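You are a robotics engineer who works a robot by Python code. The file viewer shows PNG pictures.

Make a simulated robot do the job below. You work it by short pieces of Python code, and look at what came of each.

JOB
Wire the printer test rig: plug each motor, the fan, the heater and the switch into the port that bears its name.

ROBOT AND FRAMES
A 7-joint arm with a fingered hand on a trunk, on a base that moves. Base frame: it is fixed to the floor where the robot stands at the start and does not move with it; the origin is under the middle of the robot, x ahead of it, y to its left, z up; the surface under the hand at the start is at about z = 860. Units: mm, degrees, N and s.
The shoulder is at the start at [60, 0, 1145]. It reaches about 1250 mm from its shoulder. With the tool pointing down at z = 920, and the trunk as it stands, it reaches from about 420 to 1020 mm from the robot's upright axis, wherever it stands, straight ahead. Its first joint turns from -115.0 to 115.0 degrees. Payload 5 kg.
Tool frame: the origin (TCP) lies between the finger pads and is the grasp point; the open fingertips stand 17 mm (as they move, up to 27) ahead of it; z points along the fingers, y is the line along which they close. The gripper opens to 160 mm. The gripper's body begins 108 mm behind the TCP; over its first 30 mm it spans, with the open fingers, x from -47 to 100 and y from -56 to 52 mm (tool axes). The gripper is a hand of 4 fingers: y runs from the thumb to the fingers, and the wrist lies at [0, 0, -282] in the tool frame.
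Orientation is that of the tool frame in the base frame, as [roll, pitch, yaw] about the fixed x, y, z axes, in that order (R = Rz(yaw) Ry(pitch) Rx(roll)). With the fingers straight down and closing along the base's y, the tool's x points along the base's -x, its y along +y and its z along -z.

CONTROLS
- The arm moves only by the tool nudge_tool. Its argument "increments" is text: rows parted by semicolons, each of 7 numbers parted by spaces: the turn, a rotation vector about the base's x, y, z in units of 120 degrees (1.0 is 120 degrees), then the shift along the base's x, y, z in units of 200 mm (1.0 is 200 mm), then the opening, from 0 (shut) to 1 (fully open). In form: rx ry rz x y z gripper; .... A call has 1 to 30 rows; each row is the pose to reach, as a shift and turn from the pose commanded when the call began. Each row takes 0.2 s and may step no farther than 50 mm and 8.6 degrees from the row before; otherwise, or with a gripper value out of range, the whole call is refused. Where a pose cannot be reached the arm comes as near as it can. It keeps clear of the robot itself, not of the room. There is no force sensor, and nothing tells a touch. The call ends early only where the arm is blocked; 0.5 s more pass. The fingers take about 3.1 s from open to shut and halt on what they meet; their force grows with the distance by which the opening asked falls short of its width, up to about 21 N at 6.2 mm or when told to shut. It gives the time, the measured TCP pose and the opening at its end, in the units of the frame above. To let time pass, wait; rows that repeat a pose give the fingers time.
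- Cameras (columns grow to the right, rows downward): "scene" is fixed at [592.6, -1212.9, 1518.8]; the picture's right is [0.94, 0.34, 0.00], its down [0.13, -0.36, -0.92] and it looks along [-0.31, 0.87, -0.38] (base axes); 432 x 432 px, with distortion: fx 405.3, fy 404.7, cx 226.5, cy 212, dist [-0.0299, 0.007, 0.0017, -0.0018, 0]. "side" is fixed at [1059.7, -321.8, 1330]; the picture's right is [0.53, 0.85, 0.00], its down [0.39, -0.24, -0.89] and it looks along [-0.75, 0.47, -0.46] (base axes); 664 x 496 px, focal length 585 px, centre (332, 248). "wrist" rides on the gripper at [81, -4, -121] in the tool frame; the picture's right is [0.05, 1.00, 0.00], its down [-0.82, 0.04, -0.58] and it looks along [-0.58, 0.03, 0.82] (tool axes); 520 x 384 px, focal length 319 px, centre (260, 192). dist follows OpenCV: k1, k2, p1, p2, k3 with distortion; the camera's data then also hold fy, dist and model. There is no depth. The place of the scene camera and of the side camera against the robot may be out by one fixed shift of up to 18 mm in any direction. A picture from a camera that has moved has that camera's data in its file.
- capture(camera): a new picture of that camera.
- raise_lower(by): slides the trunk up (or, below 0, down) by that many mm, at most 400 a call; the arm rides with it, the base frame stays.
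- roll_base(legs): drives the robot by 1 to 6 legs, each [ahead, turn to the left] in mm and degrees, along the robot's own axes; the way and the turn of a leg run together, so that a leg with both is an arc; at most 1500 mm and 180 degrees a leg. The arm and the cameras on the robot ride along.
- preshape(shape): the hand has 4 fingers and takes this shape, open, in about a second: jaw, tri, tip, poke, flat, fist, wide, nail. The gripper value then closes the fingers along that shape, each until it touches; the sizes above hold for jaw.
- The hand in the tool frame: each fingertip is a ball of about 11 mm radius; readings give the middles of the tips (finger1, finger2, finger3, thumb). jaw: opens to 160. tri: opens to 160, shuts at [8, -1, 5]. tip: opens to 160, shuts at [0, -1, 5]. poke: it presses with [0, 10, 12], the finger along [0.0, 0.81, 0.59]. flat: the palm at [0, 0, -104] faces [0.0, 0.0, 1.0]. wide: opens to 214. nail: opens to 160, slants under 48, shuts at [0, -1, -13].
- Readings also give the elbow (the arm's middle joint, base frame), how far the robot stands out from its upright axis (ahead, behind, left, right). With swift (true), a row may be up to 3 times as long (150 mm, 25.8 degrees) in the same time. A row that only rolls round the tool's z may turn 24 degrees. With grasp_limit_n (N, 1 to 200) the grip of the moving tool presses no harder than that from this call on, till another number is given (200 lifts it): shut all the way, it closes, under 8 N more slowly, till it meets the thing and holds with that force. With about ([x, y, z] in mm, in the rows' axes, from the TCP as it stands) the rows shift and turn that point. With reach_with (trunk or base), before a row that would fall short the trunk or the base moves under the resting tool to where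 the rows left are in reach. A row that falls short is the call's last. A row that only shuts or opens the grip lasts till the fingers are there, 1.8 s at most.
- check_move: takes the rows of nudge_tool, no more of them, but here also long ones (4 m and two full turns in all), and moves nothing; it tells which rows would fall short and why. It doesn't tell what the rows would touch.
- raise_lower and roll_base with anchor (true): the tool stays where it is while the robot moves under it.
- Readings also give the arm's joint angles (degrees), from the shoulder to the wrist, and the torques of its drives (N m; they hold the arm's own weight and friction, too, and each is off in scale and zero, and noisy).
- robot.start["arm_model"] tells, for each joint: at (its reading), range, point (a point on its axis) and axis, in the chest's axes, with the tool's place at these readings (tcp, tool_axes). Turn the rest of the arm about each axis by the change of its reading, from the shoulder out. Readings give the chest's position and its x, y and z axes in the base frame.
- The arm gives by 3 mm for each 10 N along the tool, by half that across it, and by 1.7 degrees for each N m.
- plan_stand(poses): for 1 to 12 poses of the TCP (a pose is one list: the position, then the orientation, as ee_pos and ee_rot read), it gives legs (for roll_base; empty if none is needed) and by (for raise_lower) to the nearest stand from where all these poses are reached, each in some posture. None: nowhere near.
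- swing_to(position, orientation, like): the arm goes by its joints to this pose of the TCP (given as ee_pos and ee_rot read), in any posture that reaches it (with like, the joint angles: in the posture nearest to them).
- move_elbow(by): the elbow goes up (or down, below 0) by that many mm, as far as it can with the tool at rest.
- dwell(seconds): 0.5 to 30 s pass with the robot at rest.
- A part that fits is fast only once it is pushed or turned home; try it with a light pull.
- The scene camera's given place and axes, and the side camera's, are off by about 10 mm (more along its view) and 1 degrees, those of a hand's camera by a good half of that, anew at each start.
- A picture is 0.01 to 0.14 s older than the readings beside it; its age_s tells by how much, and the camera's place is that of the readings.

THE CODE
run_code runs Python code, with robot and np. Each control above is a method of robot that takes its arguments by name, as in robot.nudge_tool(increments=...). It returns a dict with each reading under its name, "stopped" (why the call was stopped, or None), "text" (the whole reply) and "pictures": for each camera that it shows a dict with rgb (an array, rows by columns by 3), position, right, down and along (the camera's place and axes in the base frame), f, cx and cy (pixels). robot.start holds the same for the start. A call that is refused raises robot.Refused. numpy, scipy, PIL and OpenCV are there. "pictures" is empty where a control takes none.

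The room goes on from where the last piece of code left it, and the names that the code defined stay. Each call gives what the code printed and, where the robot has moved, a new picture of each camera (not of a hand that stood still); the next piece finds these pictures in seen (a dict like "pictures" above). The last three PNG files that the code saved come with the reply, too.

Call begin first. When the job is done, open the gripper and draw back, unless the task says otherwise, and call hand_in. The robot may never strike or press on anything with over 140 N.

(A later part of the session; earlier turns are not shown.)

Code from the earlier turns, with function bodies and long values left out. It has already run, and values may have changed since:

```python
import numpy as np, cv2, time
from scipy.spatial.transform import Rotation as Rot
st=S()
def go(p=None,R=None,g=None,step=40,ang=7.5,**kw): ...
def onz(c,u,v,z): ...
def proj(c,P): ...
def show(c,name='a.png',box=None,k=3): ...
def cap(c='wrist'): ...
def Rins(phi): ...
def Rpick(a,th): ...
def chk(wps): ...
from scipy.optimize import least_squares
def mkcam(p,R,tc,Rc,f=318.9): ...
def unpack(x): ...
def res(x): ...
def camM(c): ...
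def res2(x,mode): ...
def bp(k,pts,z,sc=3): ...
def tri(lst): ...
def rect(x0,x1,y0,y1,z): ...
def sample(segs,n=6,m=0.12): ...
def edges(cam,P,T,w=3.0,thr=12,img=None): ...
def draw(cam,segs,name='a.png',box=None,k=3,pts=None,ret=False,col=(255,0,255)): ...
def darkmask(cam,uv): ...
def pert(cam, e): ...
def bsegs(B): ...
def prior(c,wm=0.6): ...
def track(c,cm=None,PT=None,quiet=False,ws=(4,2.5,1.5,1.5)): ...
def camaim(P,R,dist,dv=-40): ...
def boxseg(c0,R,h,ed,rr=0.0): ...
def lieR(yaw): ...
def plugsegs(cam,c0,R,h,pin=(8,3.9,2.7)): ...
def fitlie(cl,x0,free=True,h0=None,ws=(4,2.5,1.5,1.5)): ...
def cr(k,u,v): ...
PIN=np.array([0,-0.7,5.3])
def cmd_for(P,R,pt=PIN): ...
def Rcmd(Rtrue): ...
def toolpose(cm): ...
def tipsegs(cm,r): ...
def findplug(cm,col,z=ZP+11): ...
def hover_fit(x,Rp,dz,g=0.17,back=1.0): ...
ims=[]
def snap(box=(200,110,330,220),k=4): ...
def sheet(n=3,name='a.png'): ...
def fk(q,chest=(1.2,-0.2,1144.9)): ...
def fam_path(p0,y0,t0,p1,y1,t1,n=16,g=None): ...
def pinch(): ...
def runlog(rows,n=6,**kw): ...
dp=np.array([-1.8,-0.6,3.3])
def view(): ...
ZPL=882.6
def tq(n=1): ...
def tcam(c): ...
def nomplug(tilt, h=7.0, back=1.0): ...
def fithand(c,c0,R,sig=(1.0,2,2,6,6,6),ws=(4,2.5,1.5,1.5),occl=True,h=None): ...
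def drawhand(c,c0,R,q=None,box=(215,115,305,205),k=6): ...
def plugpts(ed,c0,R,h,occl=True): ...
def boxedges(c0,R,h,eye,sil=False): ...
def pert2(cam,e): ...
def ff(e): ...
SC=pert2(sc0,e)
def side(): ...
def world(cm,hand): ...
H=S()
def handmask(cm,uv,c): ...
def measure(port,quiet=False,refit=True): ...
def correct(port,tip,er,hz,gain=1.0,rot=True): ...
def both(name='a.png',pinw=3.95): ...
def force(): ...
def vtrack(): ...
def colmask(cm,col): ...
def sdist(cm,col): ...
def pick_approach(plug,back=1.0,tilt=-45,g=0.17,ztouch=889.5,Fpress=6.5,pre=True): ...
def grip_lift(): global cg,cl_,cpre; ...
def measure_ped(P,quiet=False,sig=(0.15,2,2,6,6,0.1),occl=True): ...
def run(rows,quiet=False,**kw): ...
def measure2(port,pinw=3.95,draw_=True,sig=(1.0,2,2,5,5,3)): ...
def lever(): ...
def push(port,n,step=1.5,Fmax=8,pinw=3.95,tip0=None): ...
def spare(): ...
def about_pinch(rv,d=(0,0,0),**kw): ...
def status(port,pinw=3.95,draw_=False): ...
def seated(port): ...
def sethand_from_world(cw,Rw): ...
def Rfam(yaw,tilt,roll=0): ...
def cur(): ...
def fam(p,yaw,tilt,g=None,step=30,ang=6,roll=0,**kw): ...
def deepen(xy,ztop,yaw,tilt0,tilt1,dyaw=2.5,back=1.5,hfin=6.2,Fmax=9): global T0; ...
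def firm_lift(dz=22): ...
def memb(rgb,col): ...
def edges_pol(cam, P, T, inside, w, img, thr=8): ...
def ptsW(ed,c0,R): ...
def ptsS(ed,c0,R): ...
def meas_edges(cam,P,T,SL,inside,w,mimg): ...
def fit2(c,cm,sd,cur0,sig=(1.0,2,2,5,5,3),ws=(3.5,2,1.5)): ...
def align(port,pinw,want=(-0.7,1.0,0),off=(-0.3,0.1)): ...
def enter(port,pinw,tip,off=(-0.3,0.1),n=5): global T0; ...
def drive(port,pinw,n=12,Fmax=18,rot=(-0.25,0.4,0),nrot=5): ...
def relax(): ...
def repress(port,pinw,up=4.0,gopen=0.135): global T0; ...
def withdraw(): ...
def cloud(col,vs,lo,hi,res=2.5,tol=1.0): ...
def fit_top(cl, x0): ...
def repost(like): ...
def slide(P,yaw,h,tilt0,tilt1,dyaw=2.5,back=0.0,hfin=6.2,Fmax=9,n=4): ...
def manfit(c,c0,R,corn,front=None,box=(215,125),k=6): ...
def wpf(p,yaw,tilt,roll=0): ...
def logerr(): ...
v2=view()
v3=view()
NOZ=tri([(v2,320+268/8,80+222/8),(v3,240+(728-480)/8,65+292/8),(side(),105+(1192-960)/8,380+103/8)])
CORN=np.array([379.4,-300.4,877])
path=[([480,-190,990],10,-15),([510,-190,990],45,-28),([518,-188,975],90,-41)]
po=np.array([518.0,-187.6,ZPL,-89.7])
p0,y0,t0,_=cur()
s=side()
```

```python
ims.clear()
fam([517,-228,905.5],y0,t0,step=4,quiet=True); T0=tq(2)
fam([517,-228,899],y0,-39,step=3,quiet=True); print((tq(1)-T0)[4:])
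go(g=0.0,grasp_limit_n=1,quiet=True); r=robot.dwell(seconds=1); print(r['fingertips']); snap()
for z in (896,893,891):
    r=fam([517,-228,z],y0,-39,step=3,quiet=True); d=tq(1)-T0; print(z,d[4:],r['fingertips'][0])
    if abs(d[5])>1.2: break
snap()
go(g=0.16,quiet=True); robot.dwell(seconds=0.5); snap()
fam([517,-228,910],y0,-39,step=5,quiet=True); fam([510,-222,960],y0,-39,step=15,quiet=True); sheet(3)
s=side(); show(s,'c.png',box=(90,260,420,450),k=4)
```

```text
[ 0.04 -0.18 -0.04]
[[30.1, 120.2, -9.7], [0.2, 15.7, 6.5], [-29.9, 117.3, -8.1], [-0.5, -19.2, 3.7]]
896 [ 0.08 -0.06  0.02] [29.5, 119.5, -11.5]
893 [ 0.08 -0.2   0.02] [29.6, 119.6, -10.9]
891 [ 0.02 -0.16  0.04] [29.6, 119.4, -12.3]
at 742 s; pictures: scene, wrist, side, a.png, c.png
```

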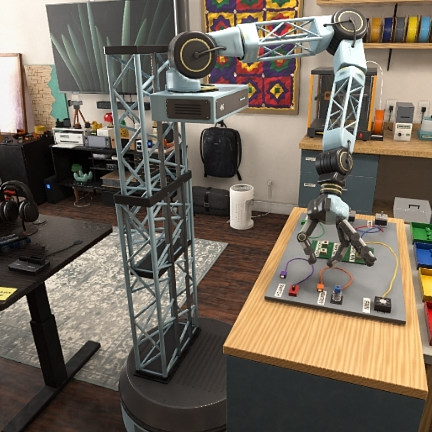

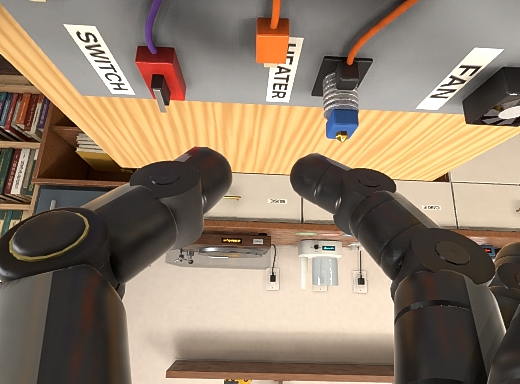

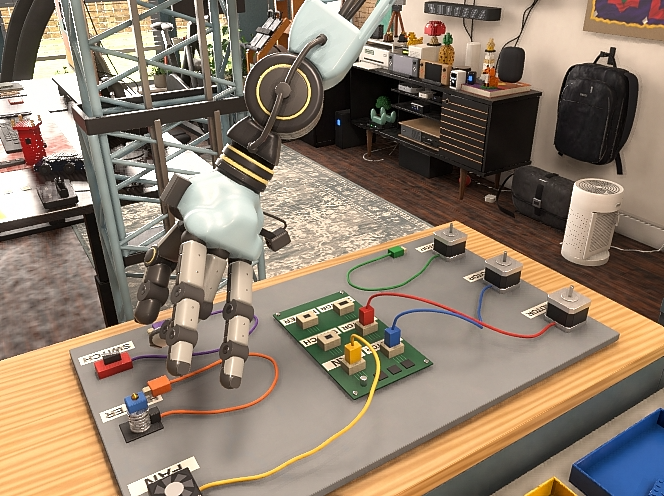

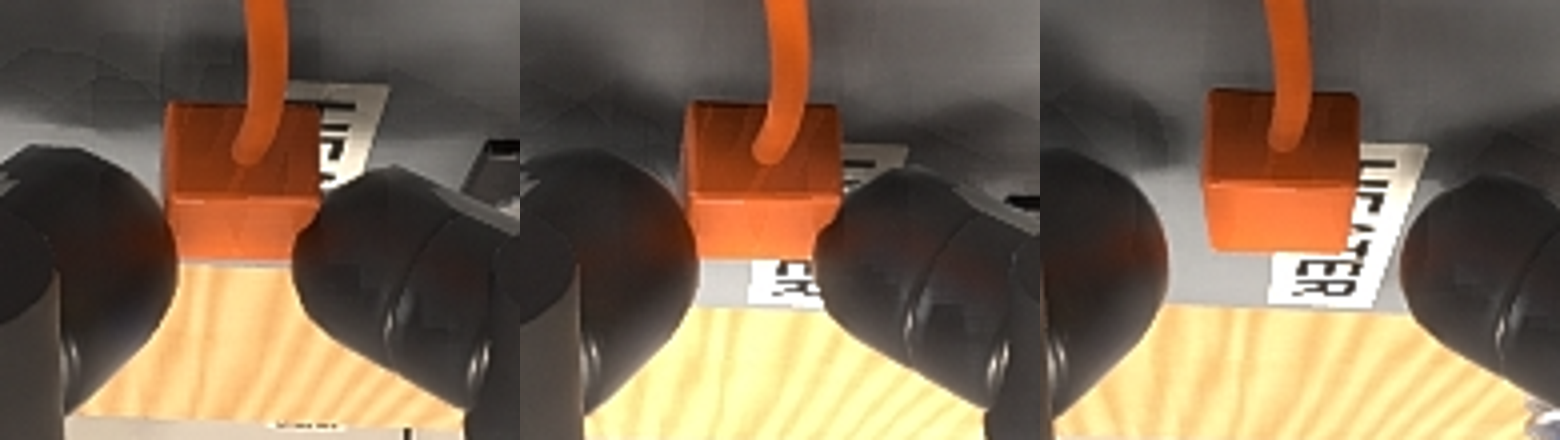

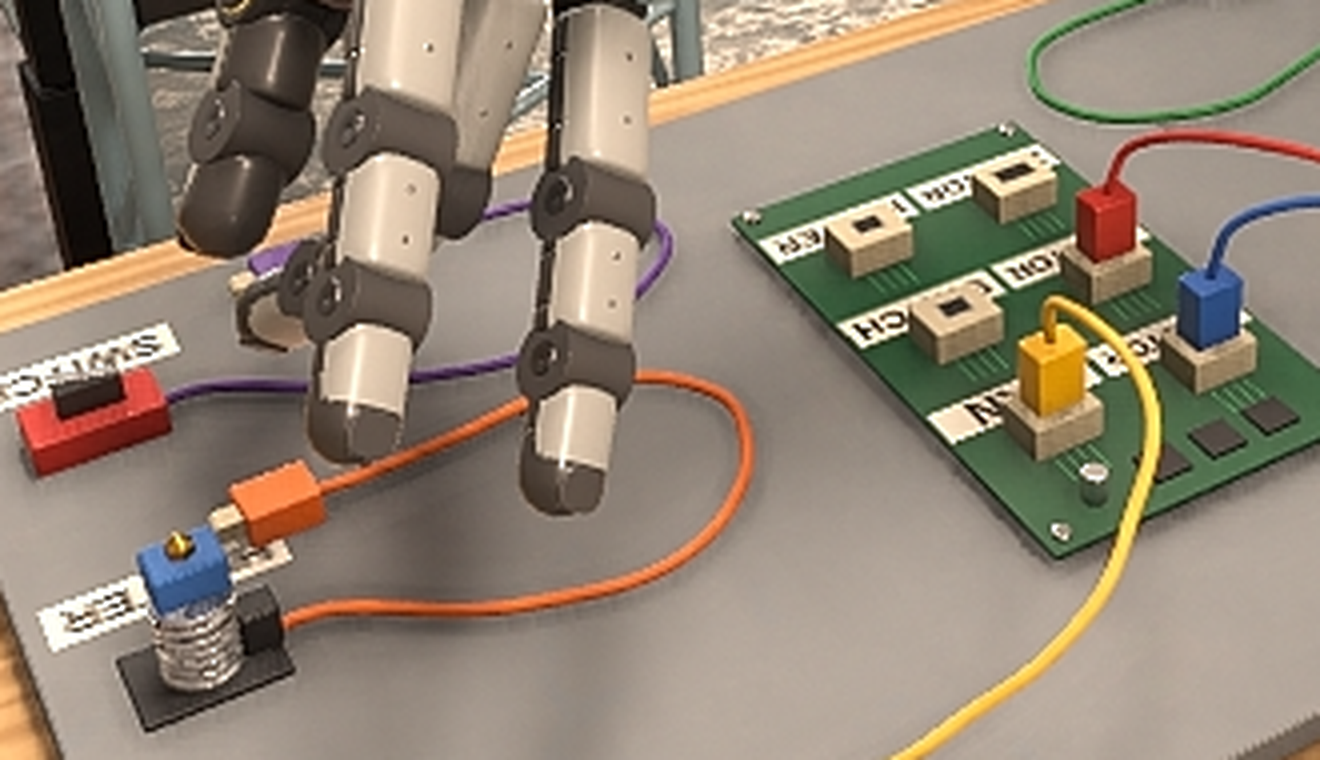

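```python
ims.clear(); H.col='purple'
pp=np.array([405.3,-188.5,ZPL,-90.3])
chk([wpf([450,-200,960],90,-41),wpf([405,-188,935],90,-41),wpf([405,-188,889],90,-41),wpf([400,-230,915],70,-41),wpf([381,-298,900],45,-41),wpf([381,-298,882],45,-49)])
r=fam([450,-200,960],90,-41,step=20,quiet=True); print(r['joint angles'])
t,yaw=pick_approach(pp,tilt=-41,Fpress=3,back=1.0,g=0.145,ztouch=890.0); print(st.last['joint angles'])
snap(box=(200,100,330,210)); sheet(2)
s=side(); show(s,'c.png',box=(60,240,390,430),k=4)
```

```text
every row is in reach
fingertips at the last pose, as now bent (base frame): [[495.0, -362.0, 873.0], [399.0, -317.0, 882.0], [468.0, -391.0, 918.0], [364.0, -281.0, 884.0]]
[-42.4, 84.2, -39.7, 128.5, -33.4, -9.1, 60.8]
plug rel pinch (a,w,z) 0.9795672348857662 -0.6148211885961449 -18.972583779723095 yaw -0.31411743184467866 ee-cmd [ 0.48 -1.37  0.9 ]
   2.5 [-0.03  0.09  0.1 ] F 0.5 897.4
   1.5 [-0.01  0.01 -0.01] F 0.1 897.3
   0.5 [-0.04  0.07  0.01] F 0.4 894.6
   -0.5 [ 0.03 -0.21  0.06] F 1.1 894.7
   -1.5 [-0.03 -0.23  0.08] F 1.2 895.0
   -2.5 [-0.23 -0.36  0.06] F 1.9 893.9
   -3.5 [ 0.01 -1.11  0.14] F 5.9 894.1
[-46.5, 93.7, -35.1, 126.3, -25.4, -11.8, 63.4]
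at 758 s; pictures: scene, wrist, side, a.png, c.png
```

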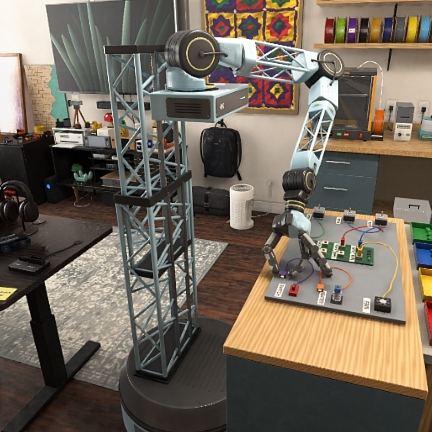

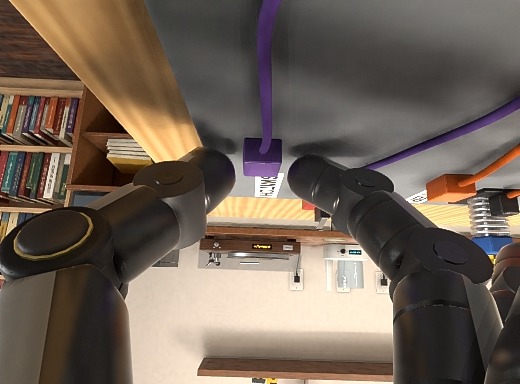

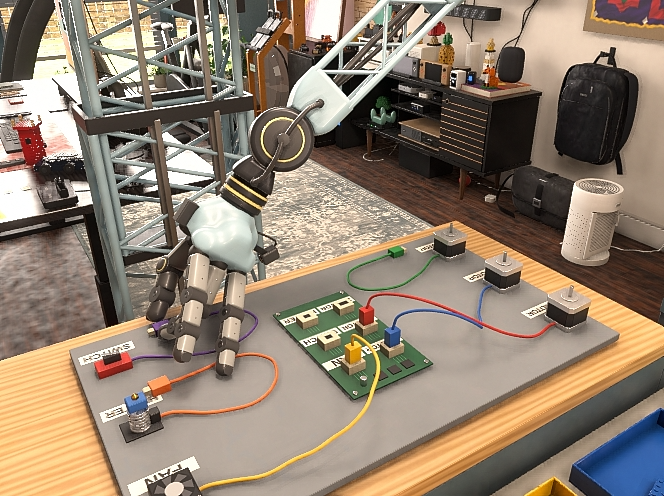

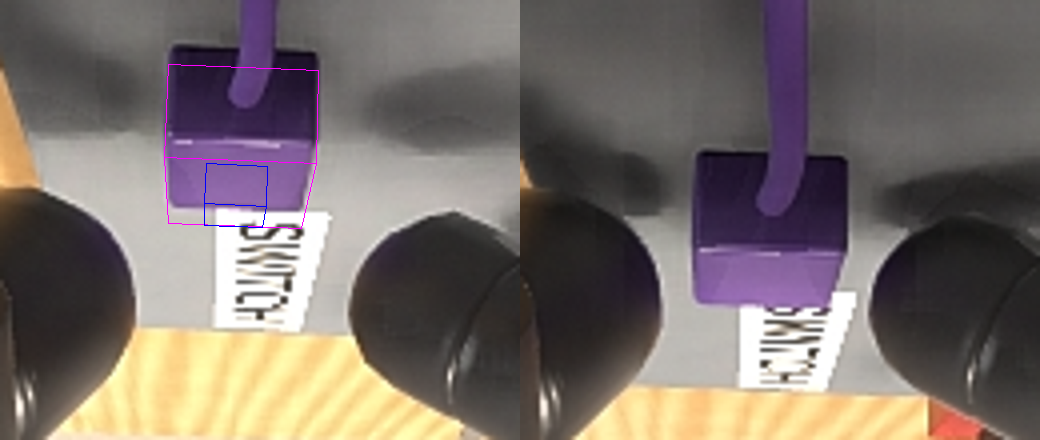

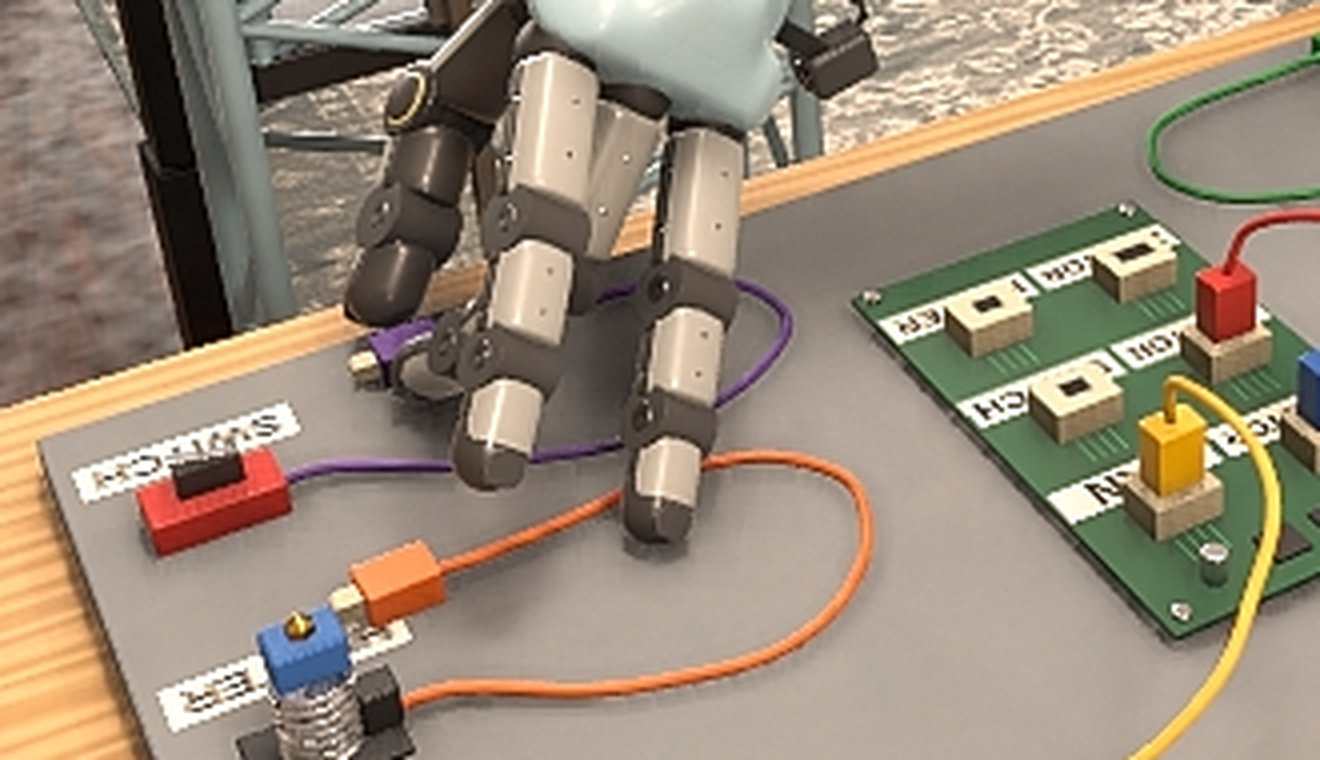

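```python
ims.clear(); grip_lift(); ims.pop(0)
p0,y0,t0,_=cur(); print(p0)
fam(p0+[0,0,22],y0,t0,step=4,quiet=True); c=snap(); print(st.last['finger_gap']); sheet(3)
s=side(); show(s,'c.png',box=(60,240,390,430),k=4)
```

```text
12.1 [[29.8, 109.1, -2.0], [0.3, 14.9, 6.0], [-30.3, 106.0, -0.7], [0.4, -20.5, 4.3]]
[ 404.69 -187.5   896.5 ]
11.8
at 765 s; pictures: scene, wrist, side, a.png, c.png
```

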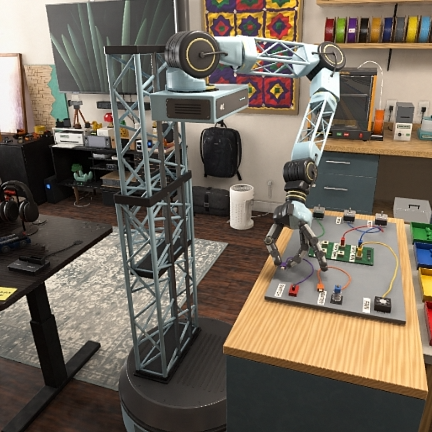

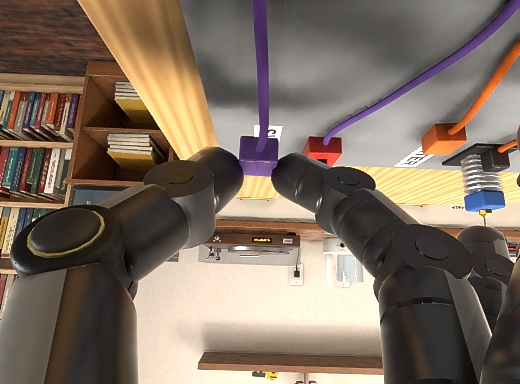

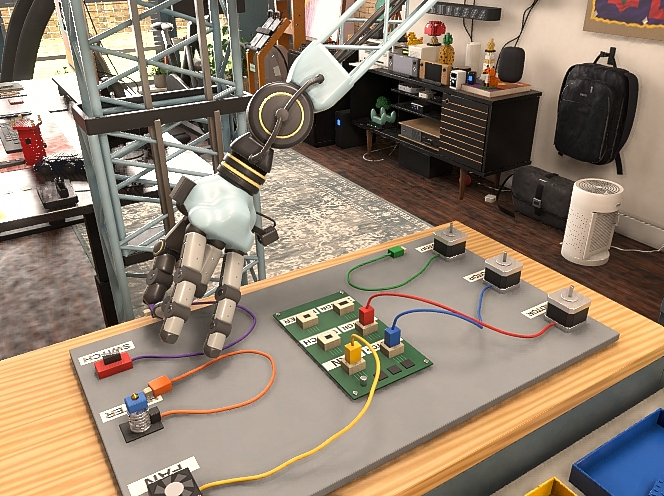

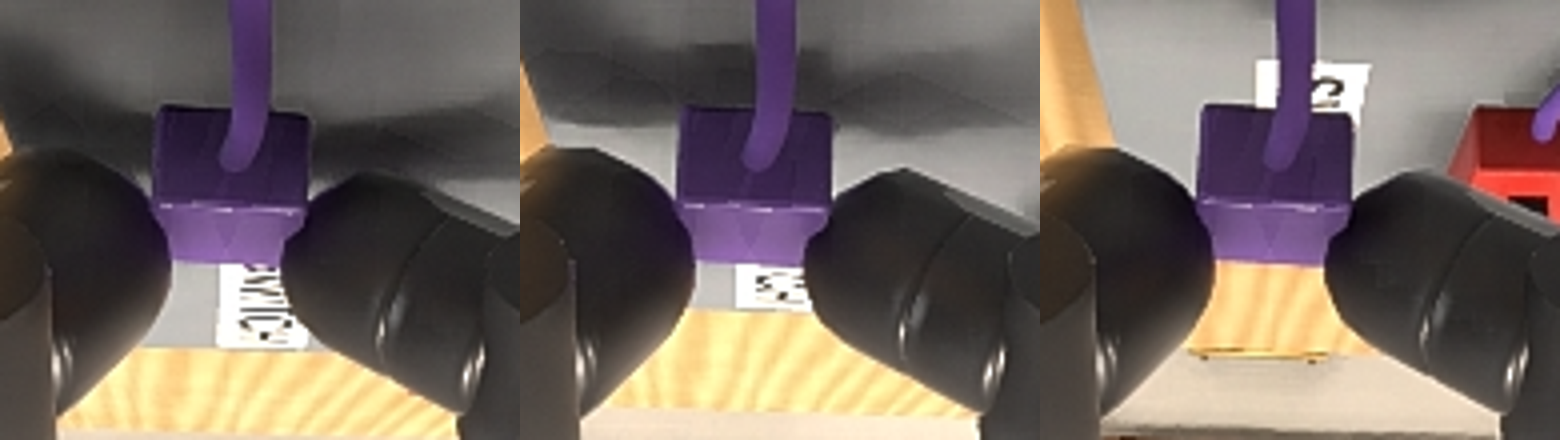

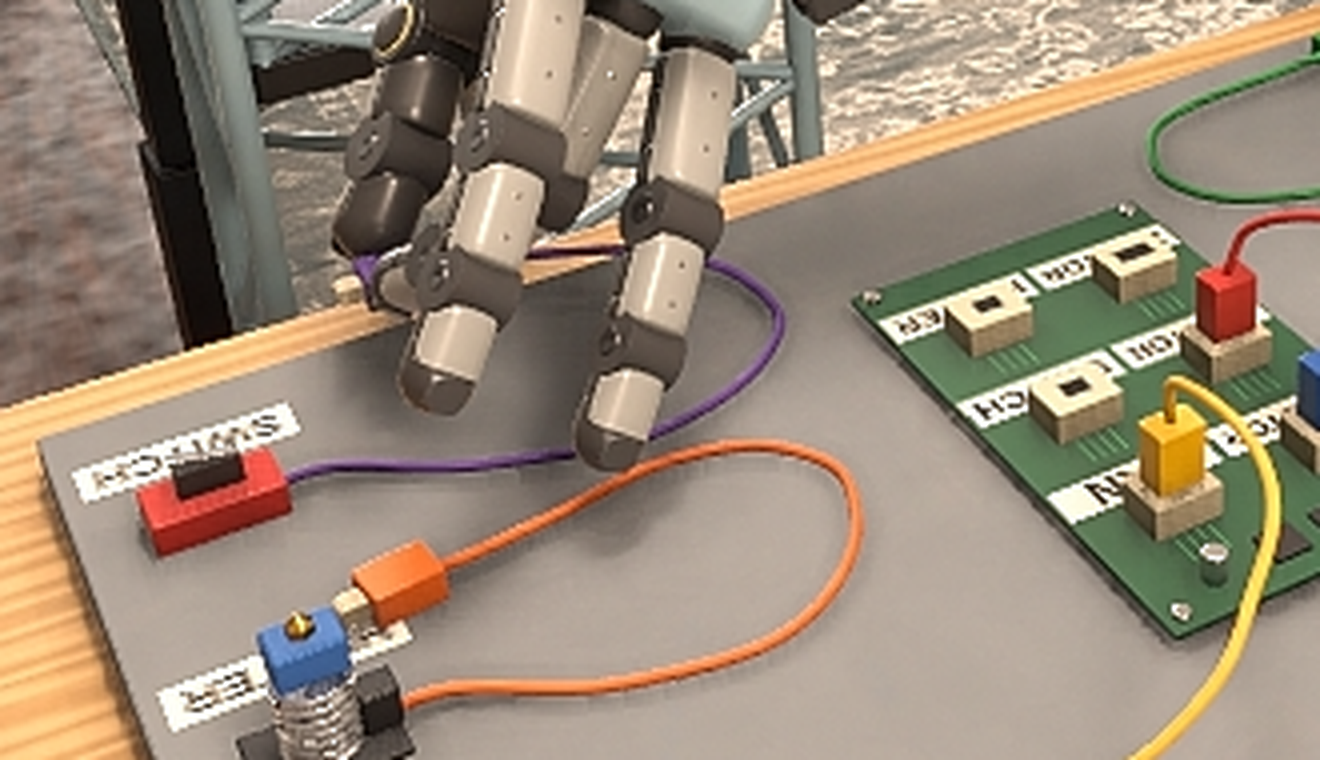

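```python
ims.clear()
r=fam([403,-195,935],88,-41,step=5,quiet=True)
r=fam([395,-240,935],70,-41,step=6,ang=3,quiet=True); print(r['joint angles'],r['finger_gap']); snap()
r=fam([388,-285,930],48,-41,step=6,ang=3,quiet=True); print(r['joint angles'],r['finger_gap']); snap()
r=fam([383,-297,912],45,-41,step=5,ang=3,quiet=True); print(r['joint angles'],r['finger_gap'])
cm=view(); segs=[(CORN,CORN+[40,0,0]),(CORN,CORN+[0,40,0])]
ims.append(draw(cm,segs,box=(200,70,330,180),k=4,ret=True)); sheet(3)
s=side(); draw(s,segs,name='c.png',box=(0,240,330,430),k=4)
```

```text
[-27.3, 80.9, -32.7, 125.1, -29.9, 1.2, 63.5] 11.8
[-6.3, 75.2, -24.3, 115.9, -27.3, 18.4, 64.1] 11.8
[-3.5, 77.3, -23.6, 113.3, -26.2, 19.3, 63.9] 11.8
at 772 s; pictures: scene, wrist, side, a.png, c.png
```

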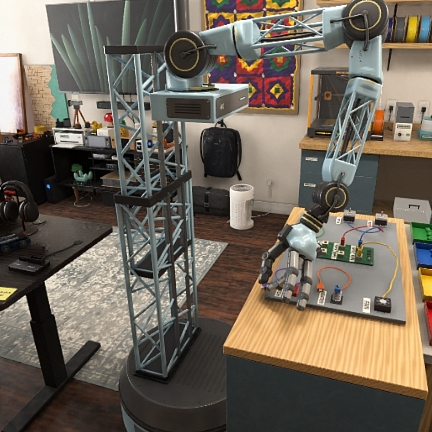

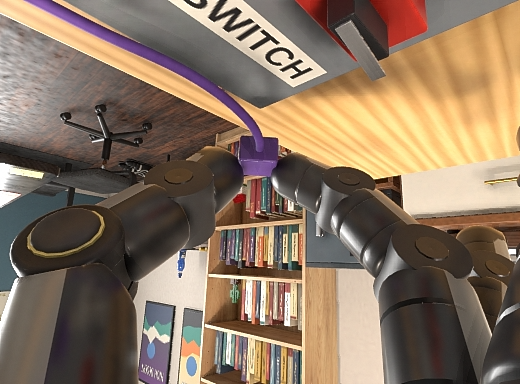

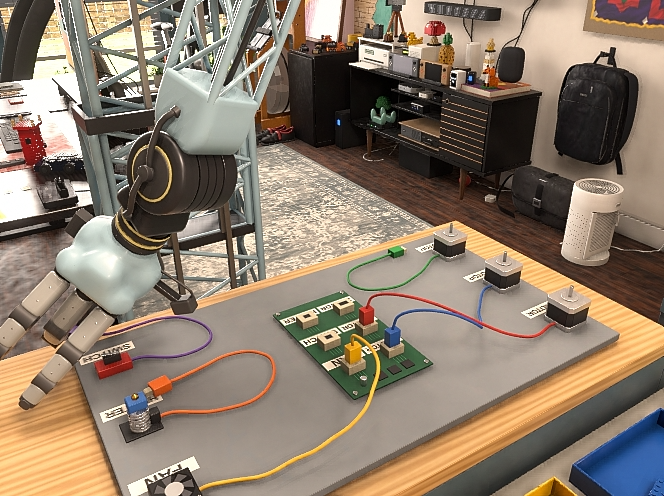

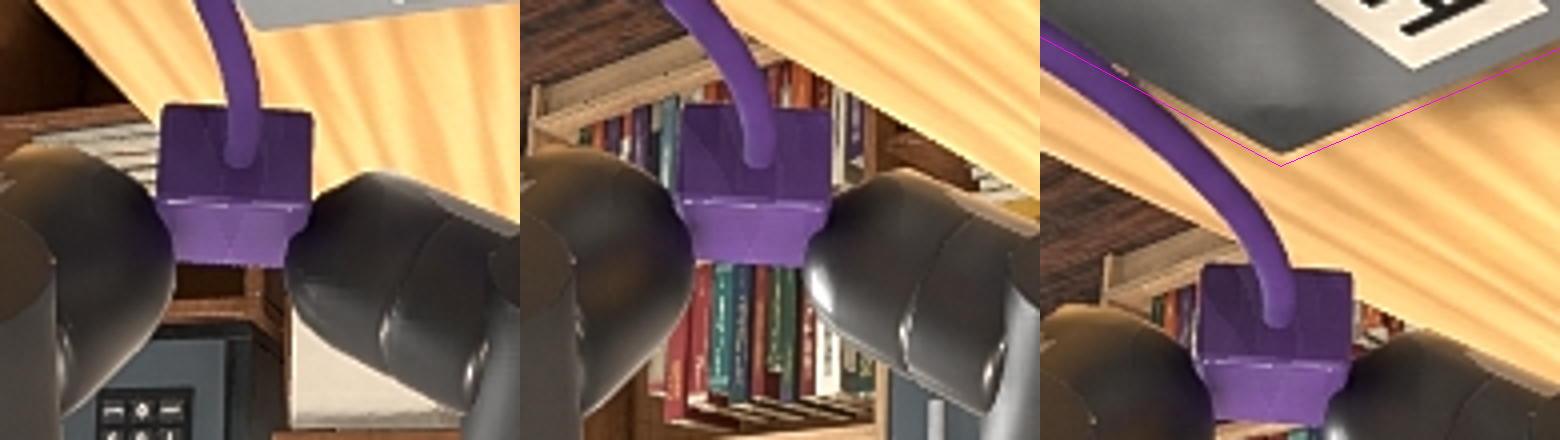

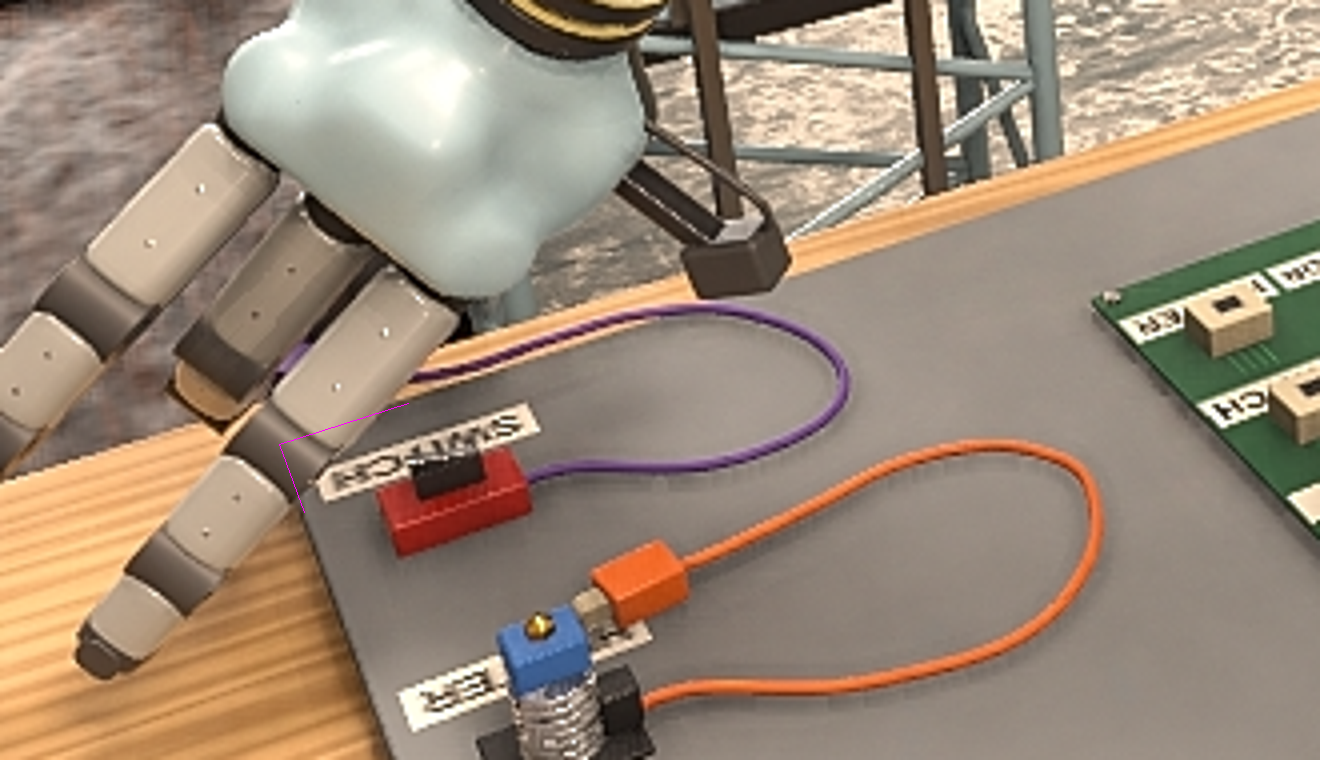

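```python
obs=[(v2,358.4,317.75),(v3,297.5,275.25),(cm,200+(1281-1040)/4,70+154/4)]
def ff(x):
    r=[]
    for c_,u,v in obs: r+=list(proj(c_,np.array([[x[0],x[1],877-x[2]]]))[0]-[u,v])
    return np.array(r)
so=least_squares(ff,[379,-300,1]); print(so.x,so.fun); print(onz(SC,70,350.3,877))
p_,R_=toolpose(cm); print(p_+R_@PIN-pinch())
```

```text
[ 378.13 -301.37    2.28] [ 0.11 -0.57  0.35 -0.49 -0.5   0.35]
[ 377.67 -299.88  877.  ]
[ 0.14 -0.87 -0.54]
at 772 s; pictures: none, as the robot has not moved
```

```python
ims.clear(); bx=(200,100,330,210)
P=np.array([380.3,-298.0,875.2]); yaw=45
fam(P+[0,0,24],yaw,-41,step=4,quiet=True); snap(box=bx); fam(P+[0,0,18],yaw,-41,step=4,quiet=True); T0=tq(3); snap(box=bx)
for h in (15.5,14.4,13.3,12.2,11.1):
    r=fam(P+[0,0,h],yaw,-41,quiet=True); d=tq(2)-T0; F=abs(d[5])/lever(); print('h',h,'F %.1f'%F,d[3:],r['finger_gap'])
    if F>1.8: break
snap(box=bx); sheet(3); print(r['fingertips'])
```

```text
h 15.5 F 0.3 [ 0.09 -0.    0.06  0.04] 11.8
h 14.4 F 0.5 [ 0.39 -0.12 -0.09  0.07] 11.9
h 13.3 F 2.7 [ 0.16 -0.05 -0.52 -0.12] 11.9
[[29.3, 109.5, -4.2], [0.3, 14.9, 6.0], [-30.1, 109.9, -4.2], [-0.1, -19.7, 3.6]]
at 780 s; pictures: scene, wrist, side, a.png
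```

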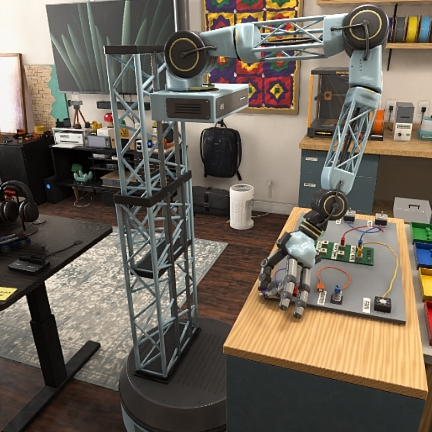

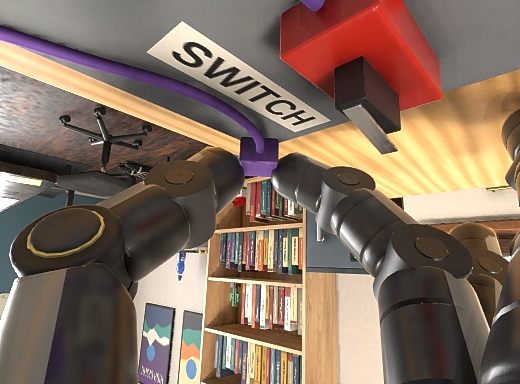

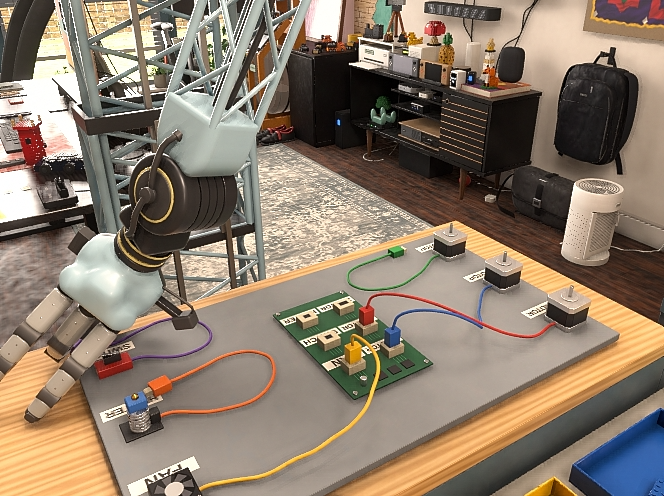

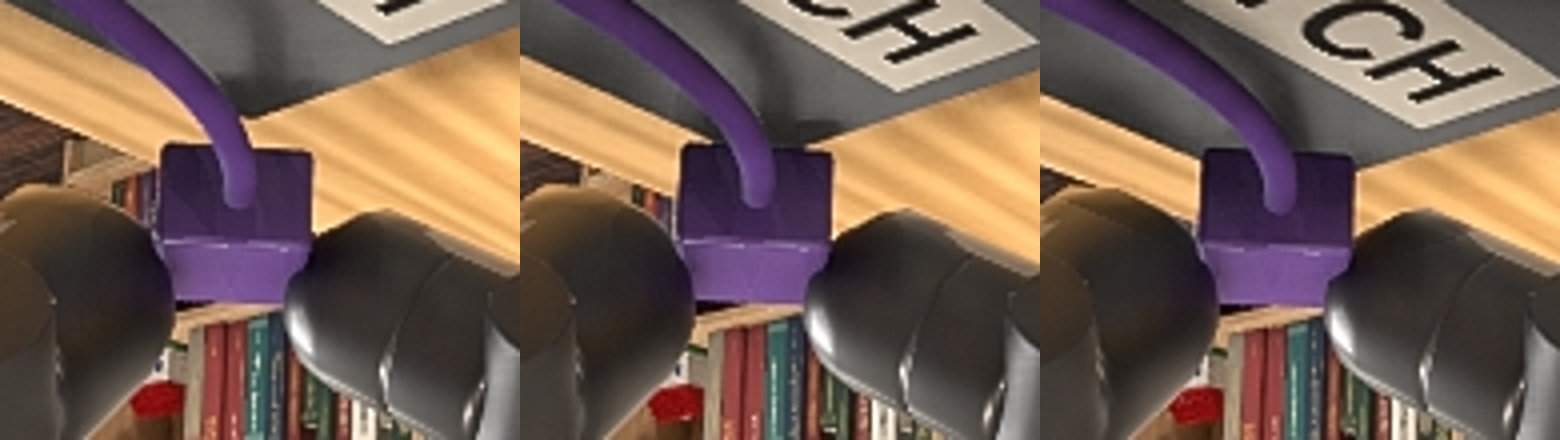

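```python
cm2=view(); LV=tri([(cm,379,76),(cm2,390,152)]); print('lever tip',LV)
R=Rfam(46,-47); print('in tool frame at the end',R.T@(LV-(P+[0,0,5.5]))+PIN, 'now',Rfam(45,-41).T@(LV-pinch())+PIN)
ims.clear()
slide(P,yaw,13.3,-41,-46,dyaw=0.0,back=0.0,hfin=6.8,Fmax=7); sheet(3); print(st.last['fingertips'])
```

```text
lever tip [ 450.18 -271.59  902.03]
in tool frame at the end [ 30.47  31.22 -58.65] now [ 42.51  30.04 -49.58]
h 11.7 F 4.6 [ 0.14 -0.88  0.1 ] ee-cmd [-0.31 -1.32  1.6 ] 10.8
h 10.1 F 0.1 [-0.05 -0.02 -0.05] ee-cmd [ 1.93 -0.58  0.81] 10.6
h 8.4 F 1.3 [-0.04 -0.27 -0.03] ee-cmd [ 0.37 -1.04  2.01] 10.5
h 6.8 F 0.4 [-0.06 -0.09 -0.06] ee-cmd [-0.29 -0.9   2.02] 9.8
[[29.7, 119.3, -10.7], [-0.3, 13.3, 6.3], [-29.6, 119.3, -11.0], [0.0, -20.2, 4.4]]
at 787 s; pictures: scene, wrist, side, a.png
```

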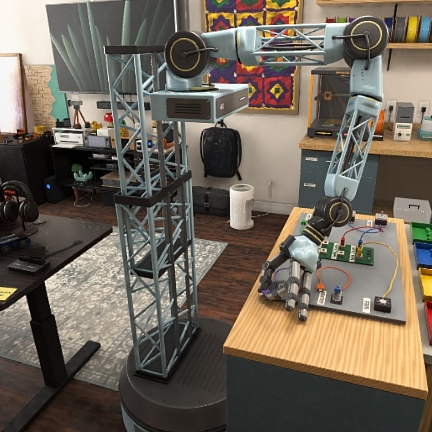

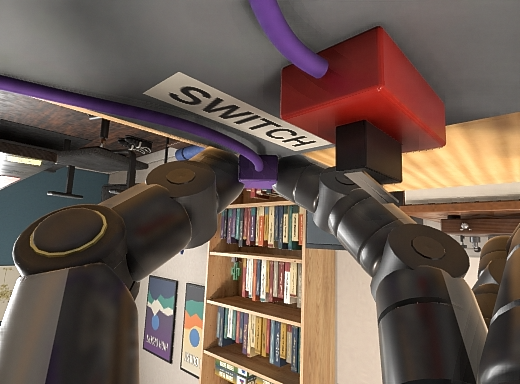

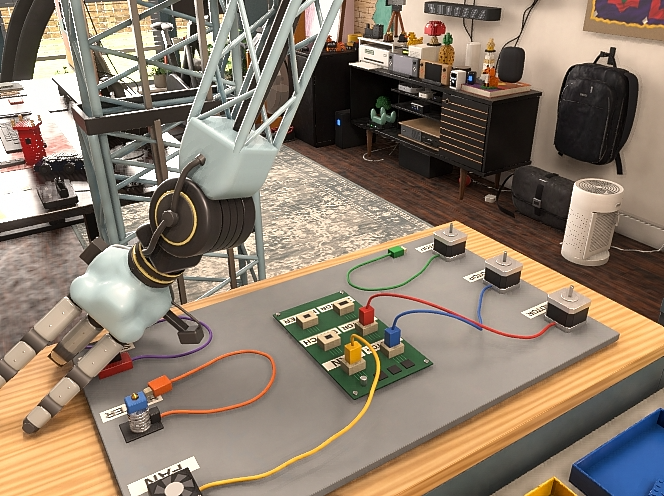

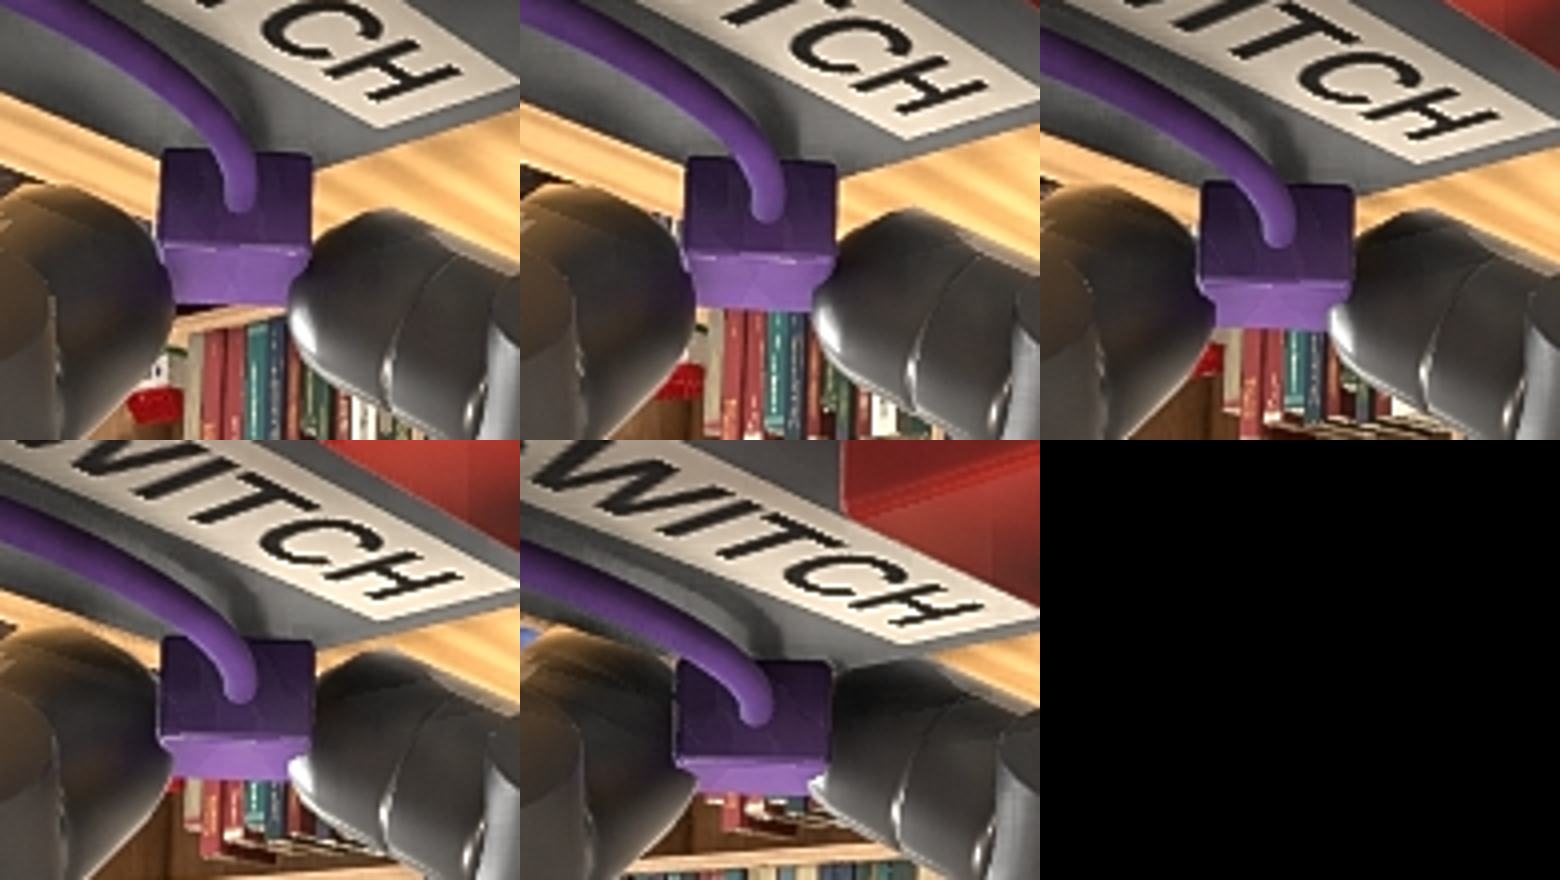

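```python
ims.clear()
for hh,tl in ((6.0,-47),(5.2,-48)):
    r=fam(P+[0,0,hh],yaw,tl,ang=1.5,quiet=True); d=tq(1)-T0; F=abs(d[5])/lever(); print('h %.1f'%hh,'F %.1f'%F,d[4:],'ee-cmd',np.array(r['ee_pos'])-st.p-dp,r['finger_gap']); snap(box=(200,100,330,210))
    if F>6: break
c=firm_lift(dz=36); sheet(2)
show(c,'b.png',box=(215,125,305,215),k=6)
```

```text
h 6.0 F 0.8 [ 0.01  0.17 -0.03] ee-cmd [-0.24 -0.45  2.49] 9.0
h 5.2 F 0.1 [ 0.01 -0.02 -0.06] ee-cmd [ 0.62 -1.19  0.95] 9.0
9.0 [[29.2, 108.8, -1.4], [-0.1, 12.6, 6.2], [-29.9, 98.9, 3.3], [-0.2, -18.7, 4.3]]
at 794 s; pictures: scene, wrist, side, a.png, b.png
```

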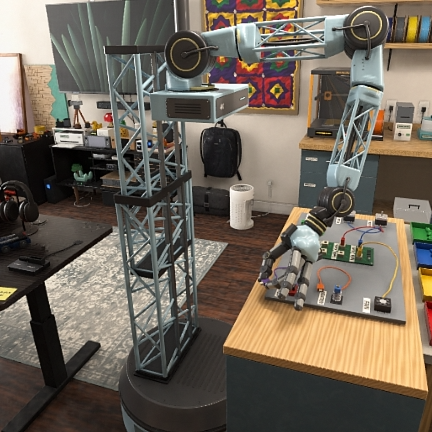

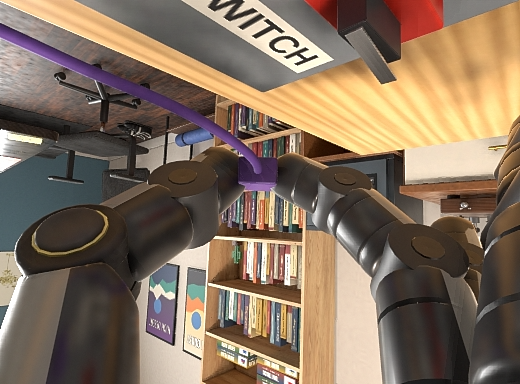

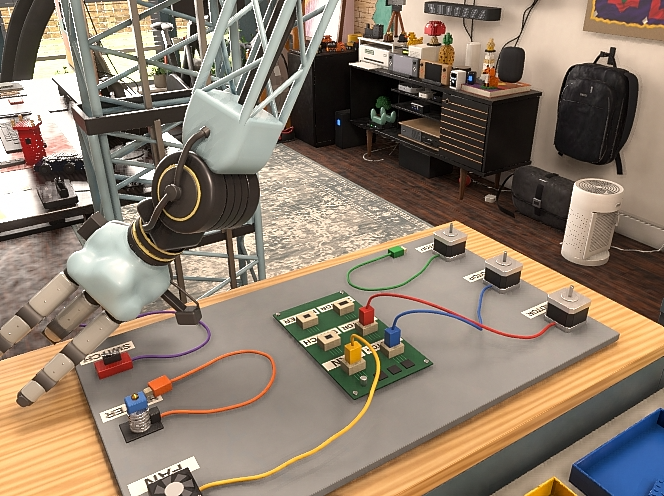

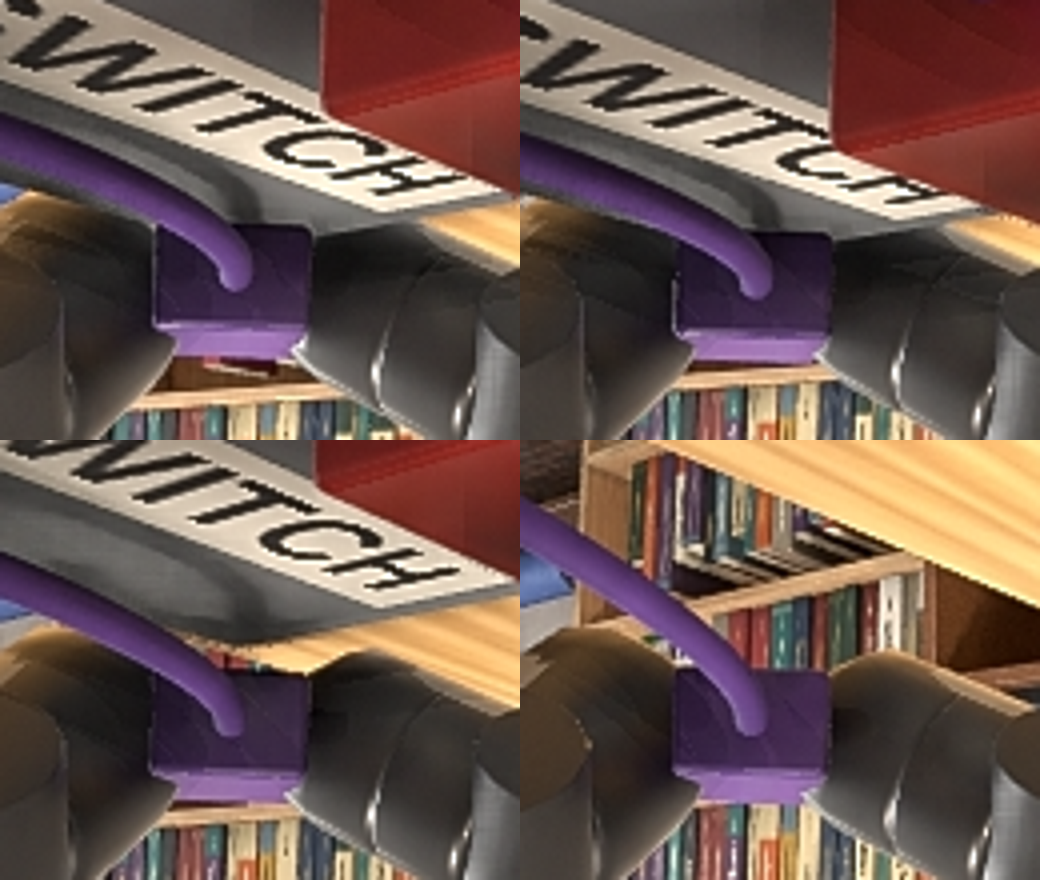

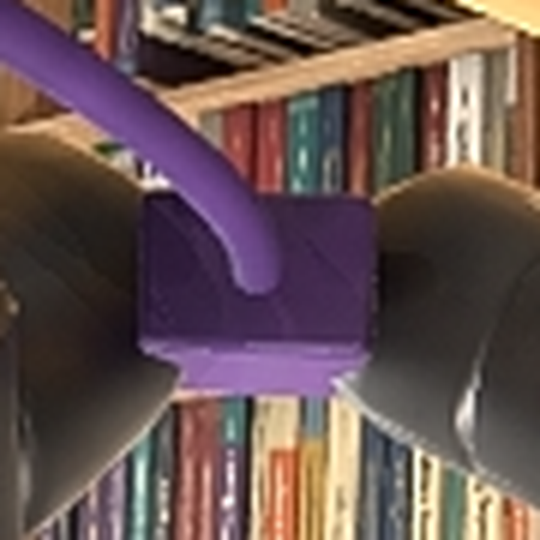

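```python
c0,Rh=nomplug(-47,h=0.5,back=1)
c0m,Rm=manfit(c,c0,Rh,[(140,193),(377,198),(138,341),(374,346)],[(182,390),(335,394)])
print(Rm.T@(PIN-c0m), Rot.from_matrix(Rh.T@Rm).as_rotvec(degrees=True))
H.col='purple'; H.ref=H.cur=(c0m,Rm); ims.clear()
go(g=0.03,grasp_limit_n=9,quiet=True)
path=[([385,-290,950],45,-44),([400,-230,975],35,-25),([440,-170,985],18,-5),([490,-115,985],5,15)]
chk([wpf(*p) for p in path]+[wpf([540,-60,965],0,35),wpf([555,-22,940],0,45)])
for p in path:
    r=fam(*p,step=12,ang=4,quiet=True); print(r['joint angles'],r['finger_gap']); snap(box=(160,60,380,240),k=2.0)
sheet(4); s=side(); show(s,'c.png',box=(60,180,440,450),k=3.5)
```

```text
[-1.21  1.03  0.6 ] [-0.79 -1.46  0.46]
every row is in reach
fingertips at the last pose, as now bent (base frame): [[572.0, -133.0, 967.0], [556.0, -37.0, 940.0], [531.0, -125.0, 923.0], [555.0, -5.0, 942.0]]
[-5.9, 73.8, -24.2, 115.2, -25.9, 24.1, 63.9] 8.2
[4.6, 61.3, -16.2, 124.0, -21.1, 13.3, 61.4] 8.4
[18.2, 54.7, -4.2, 130.3, -13.3, -1.1, 64.3] 8.3
[22.6, 56.5, 3.2, 136.9, -8.8, -27.3, 72.0] 8.0
at 802 s; pictures: scene, wrist, side, a.png, c.png
```

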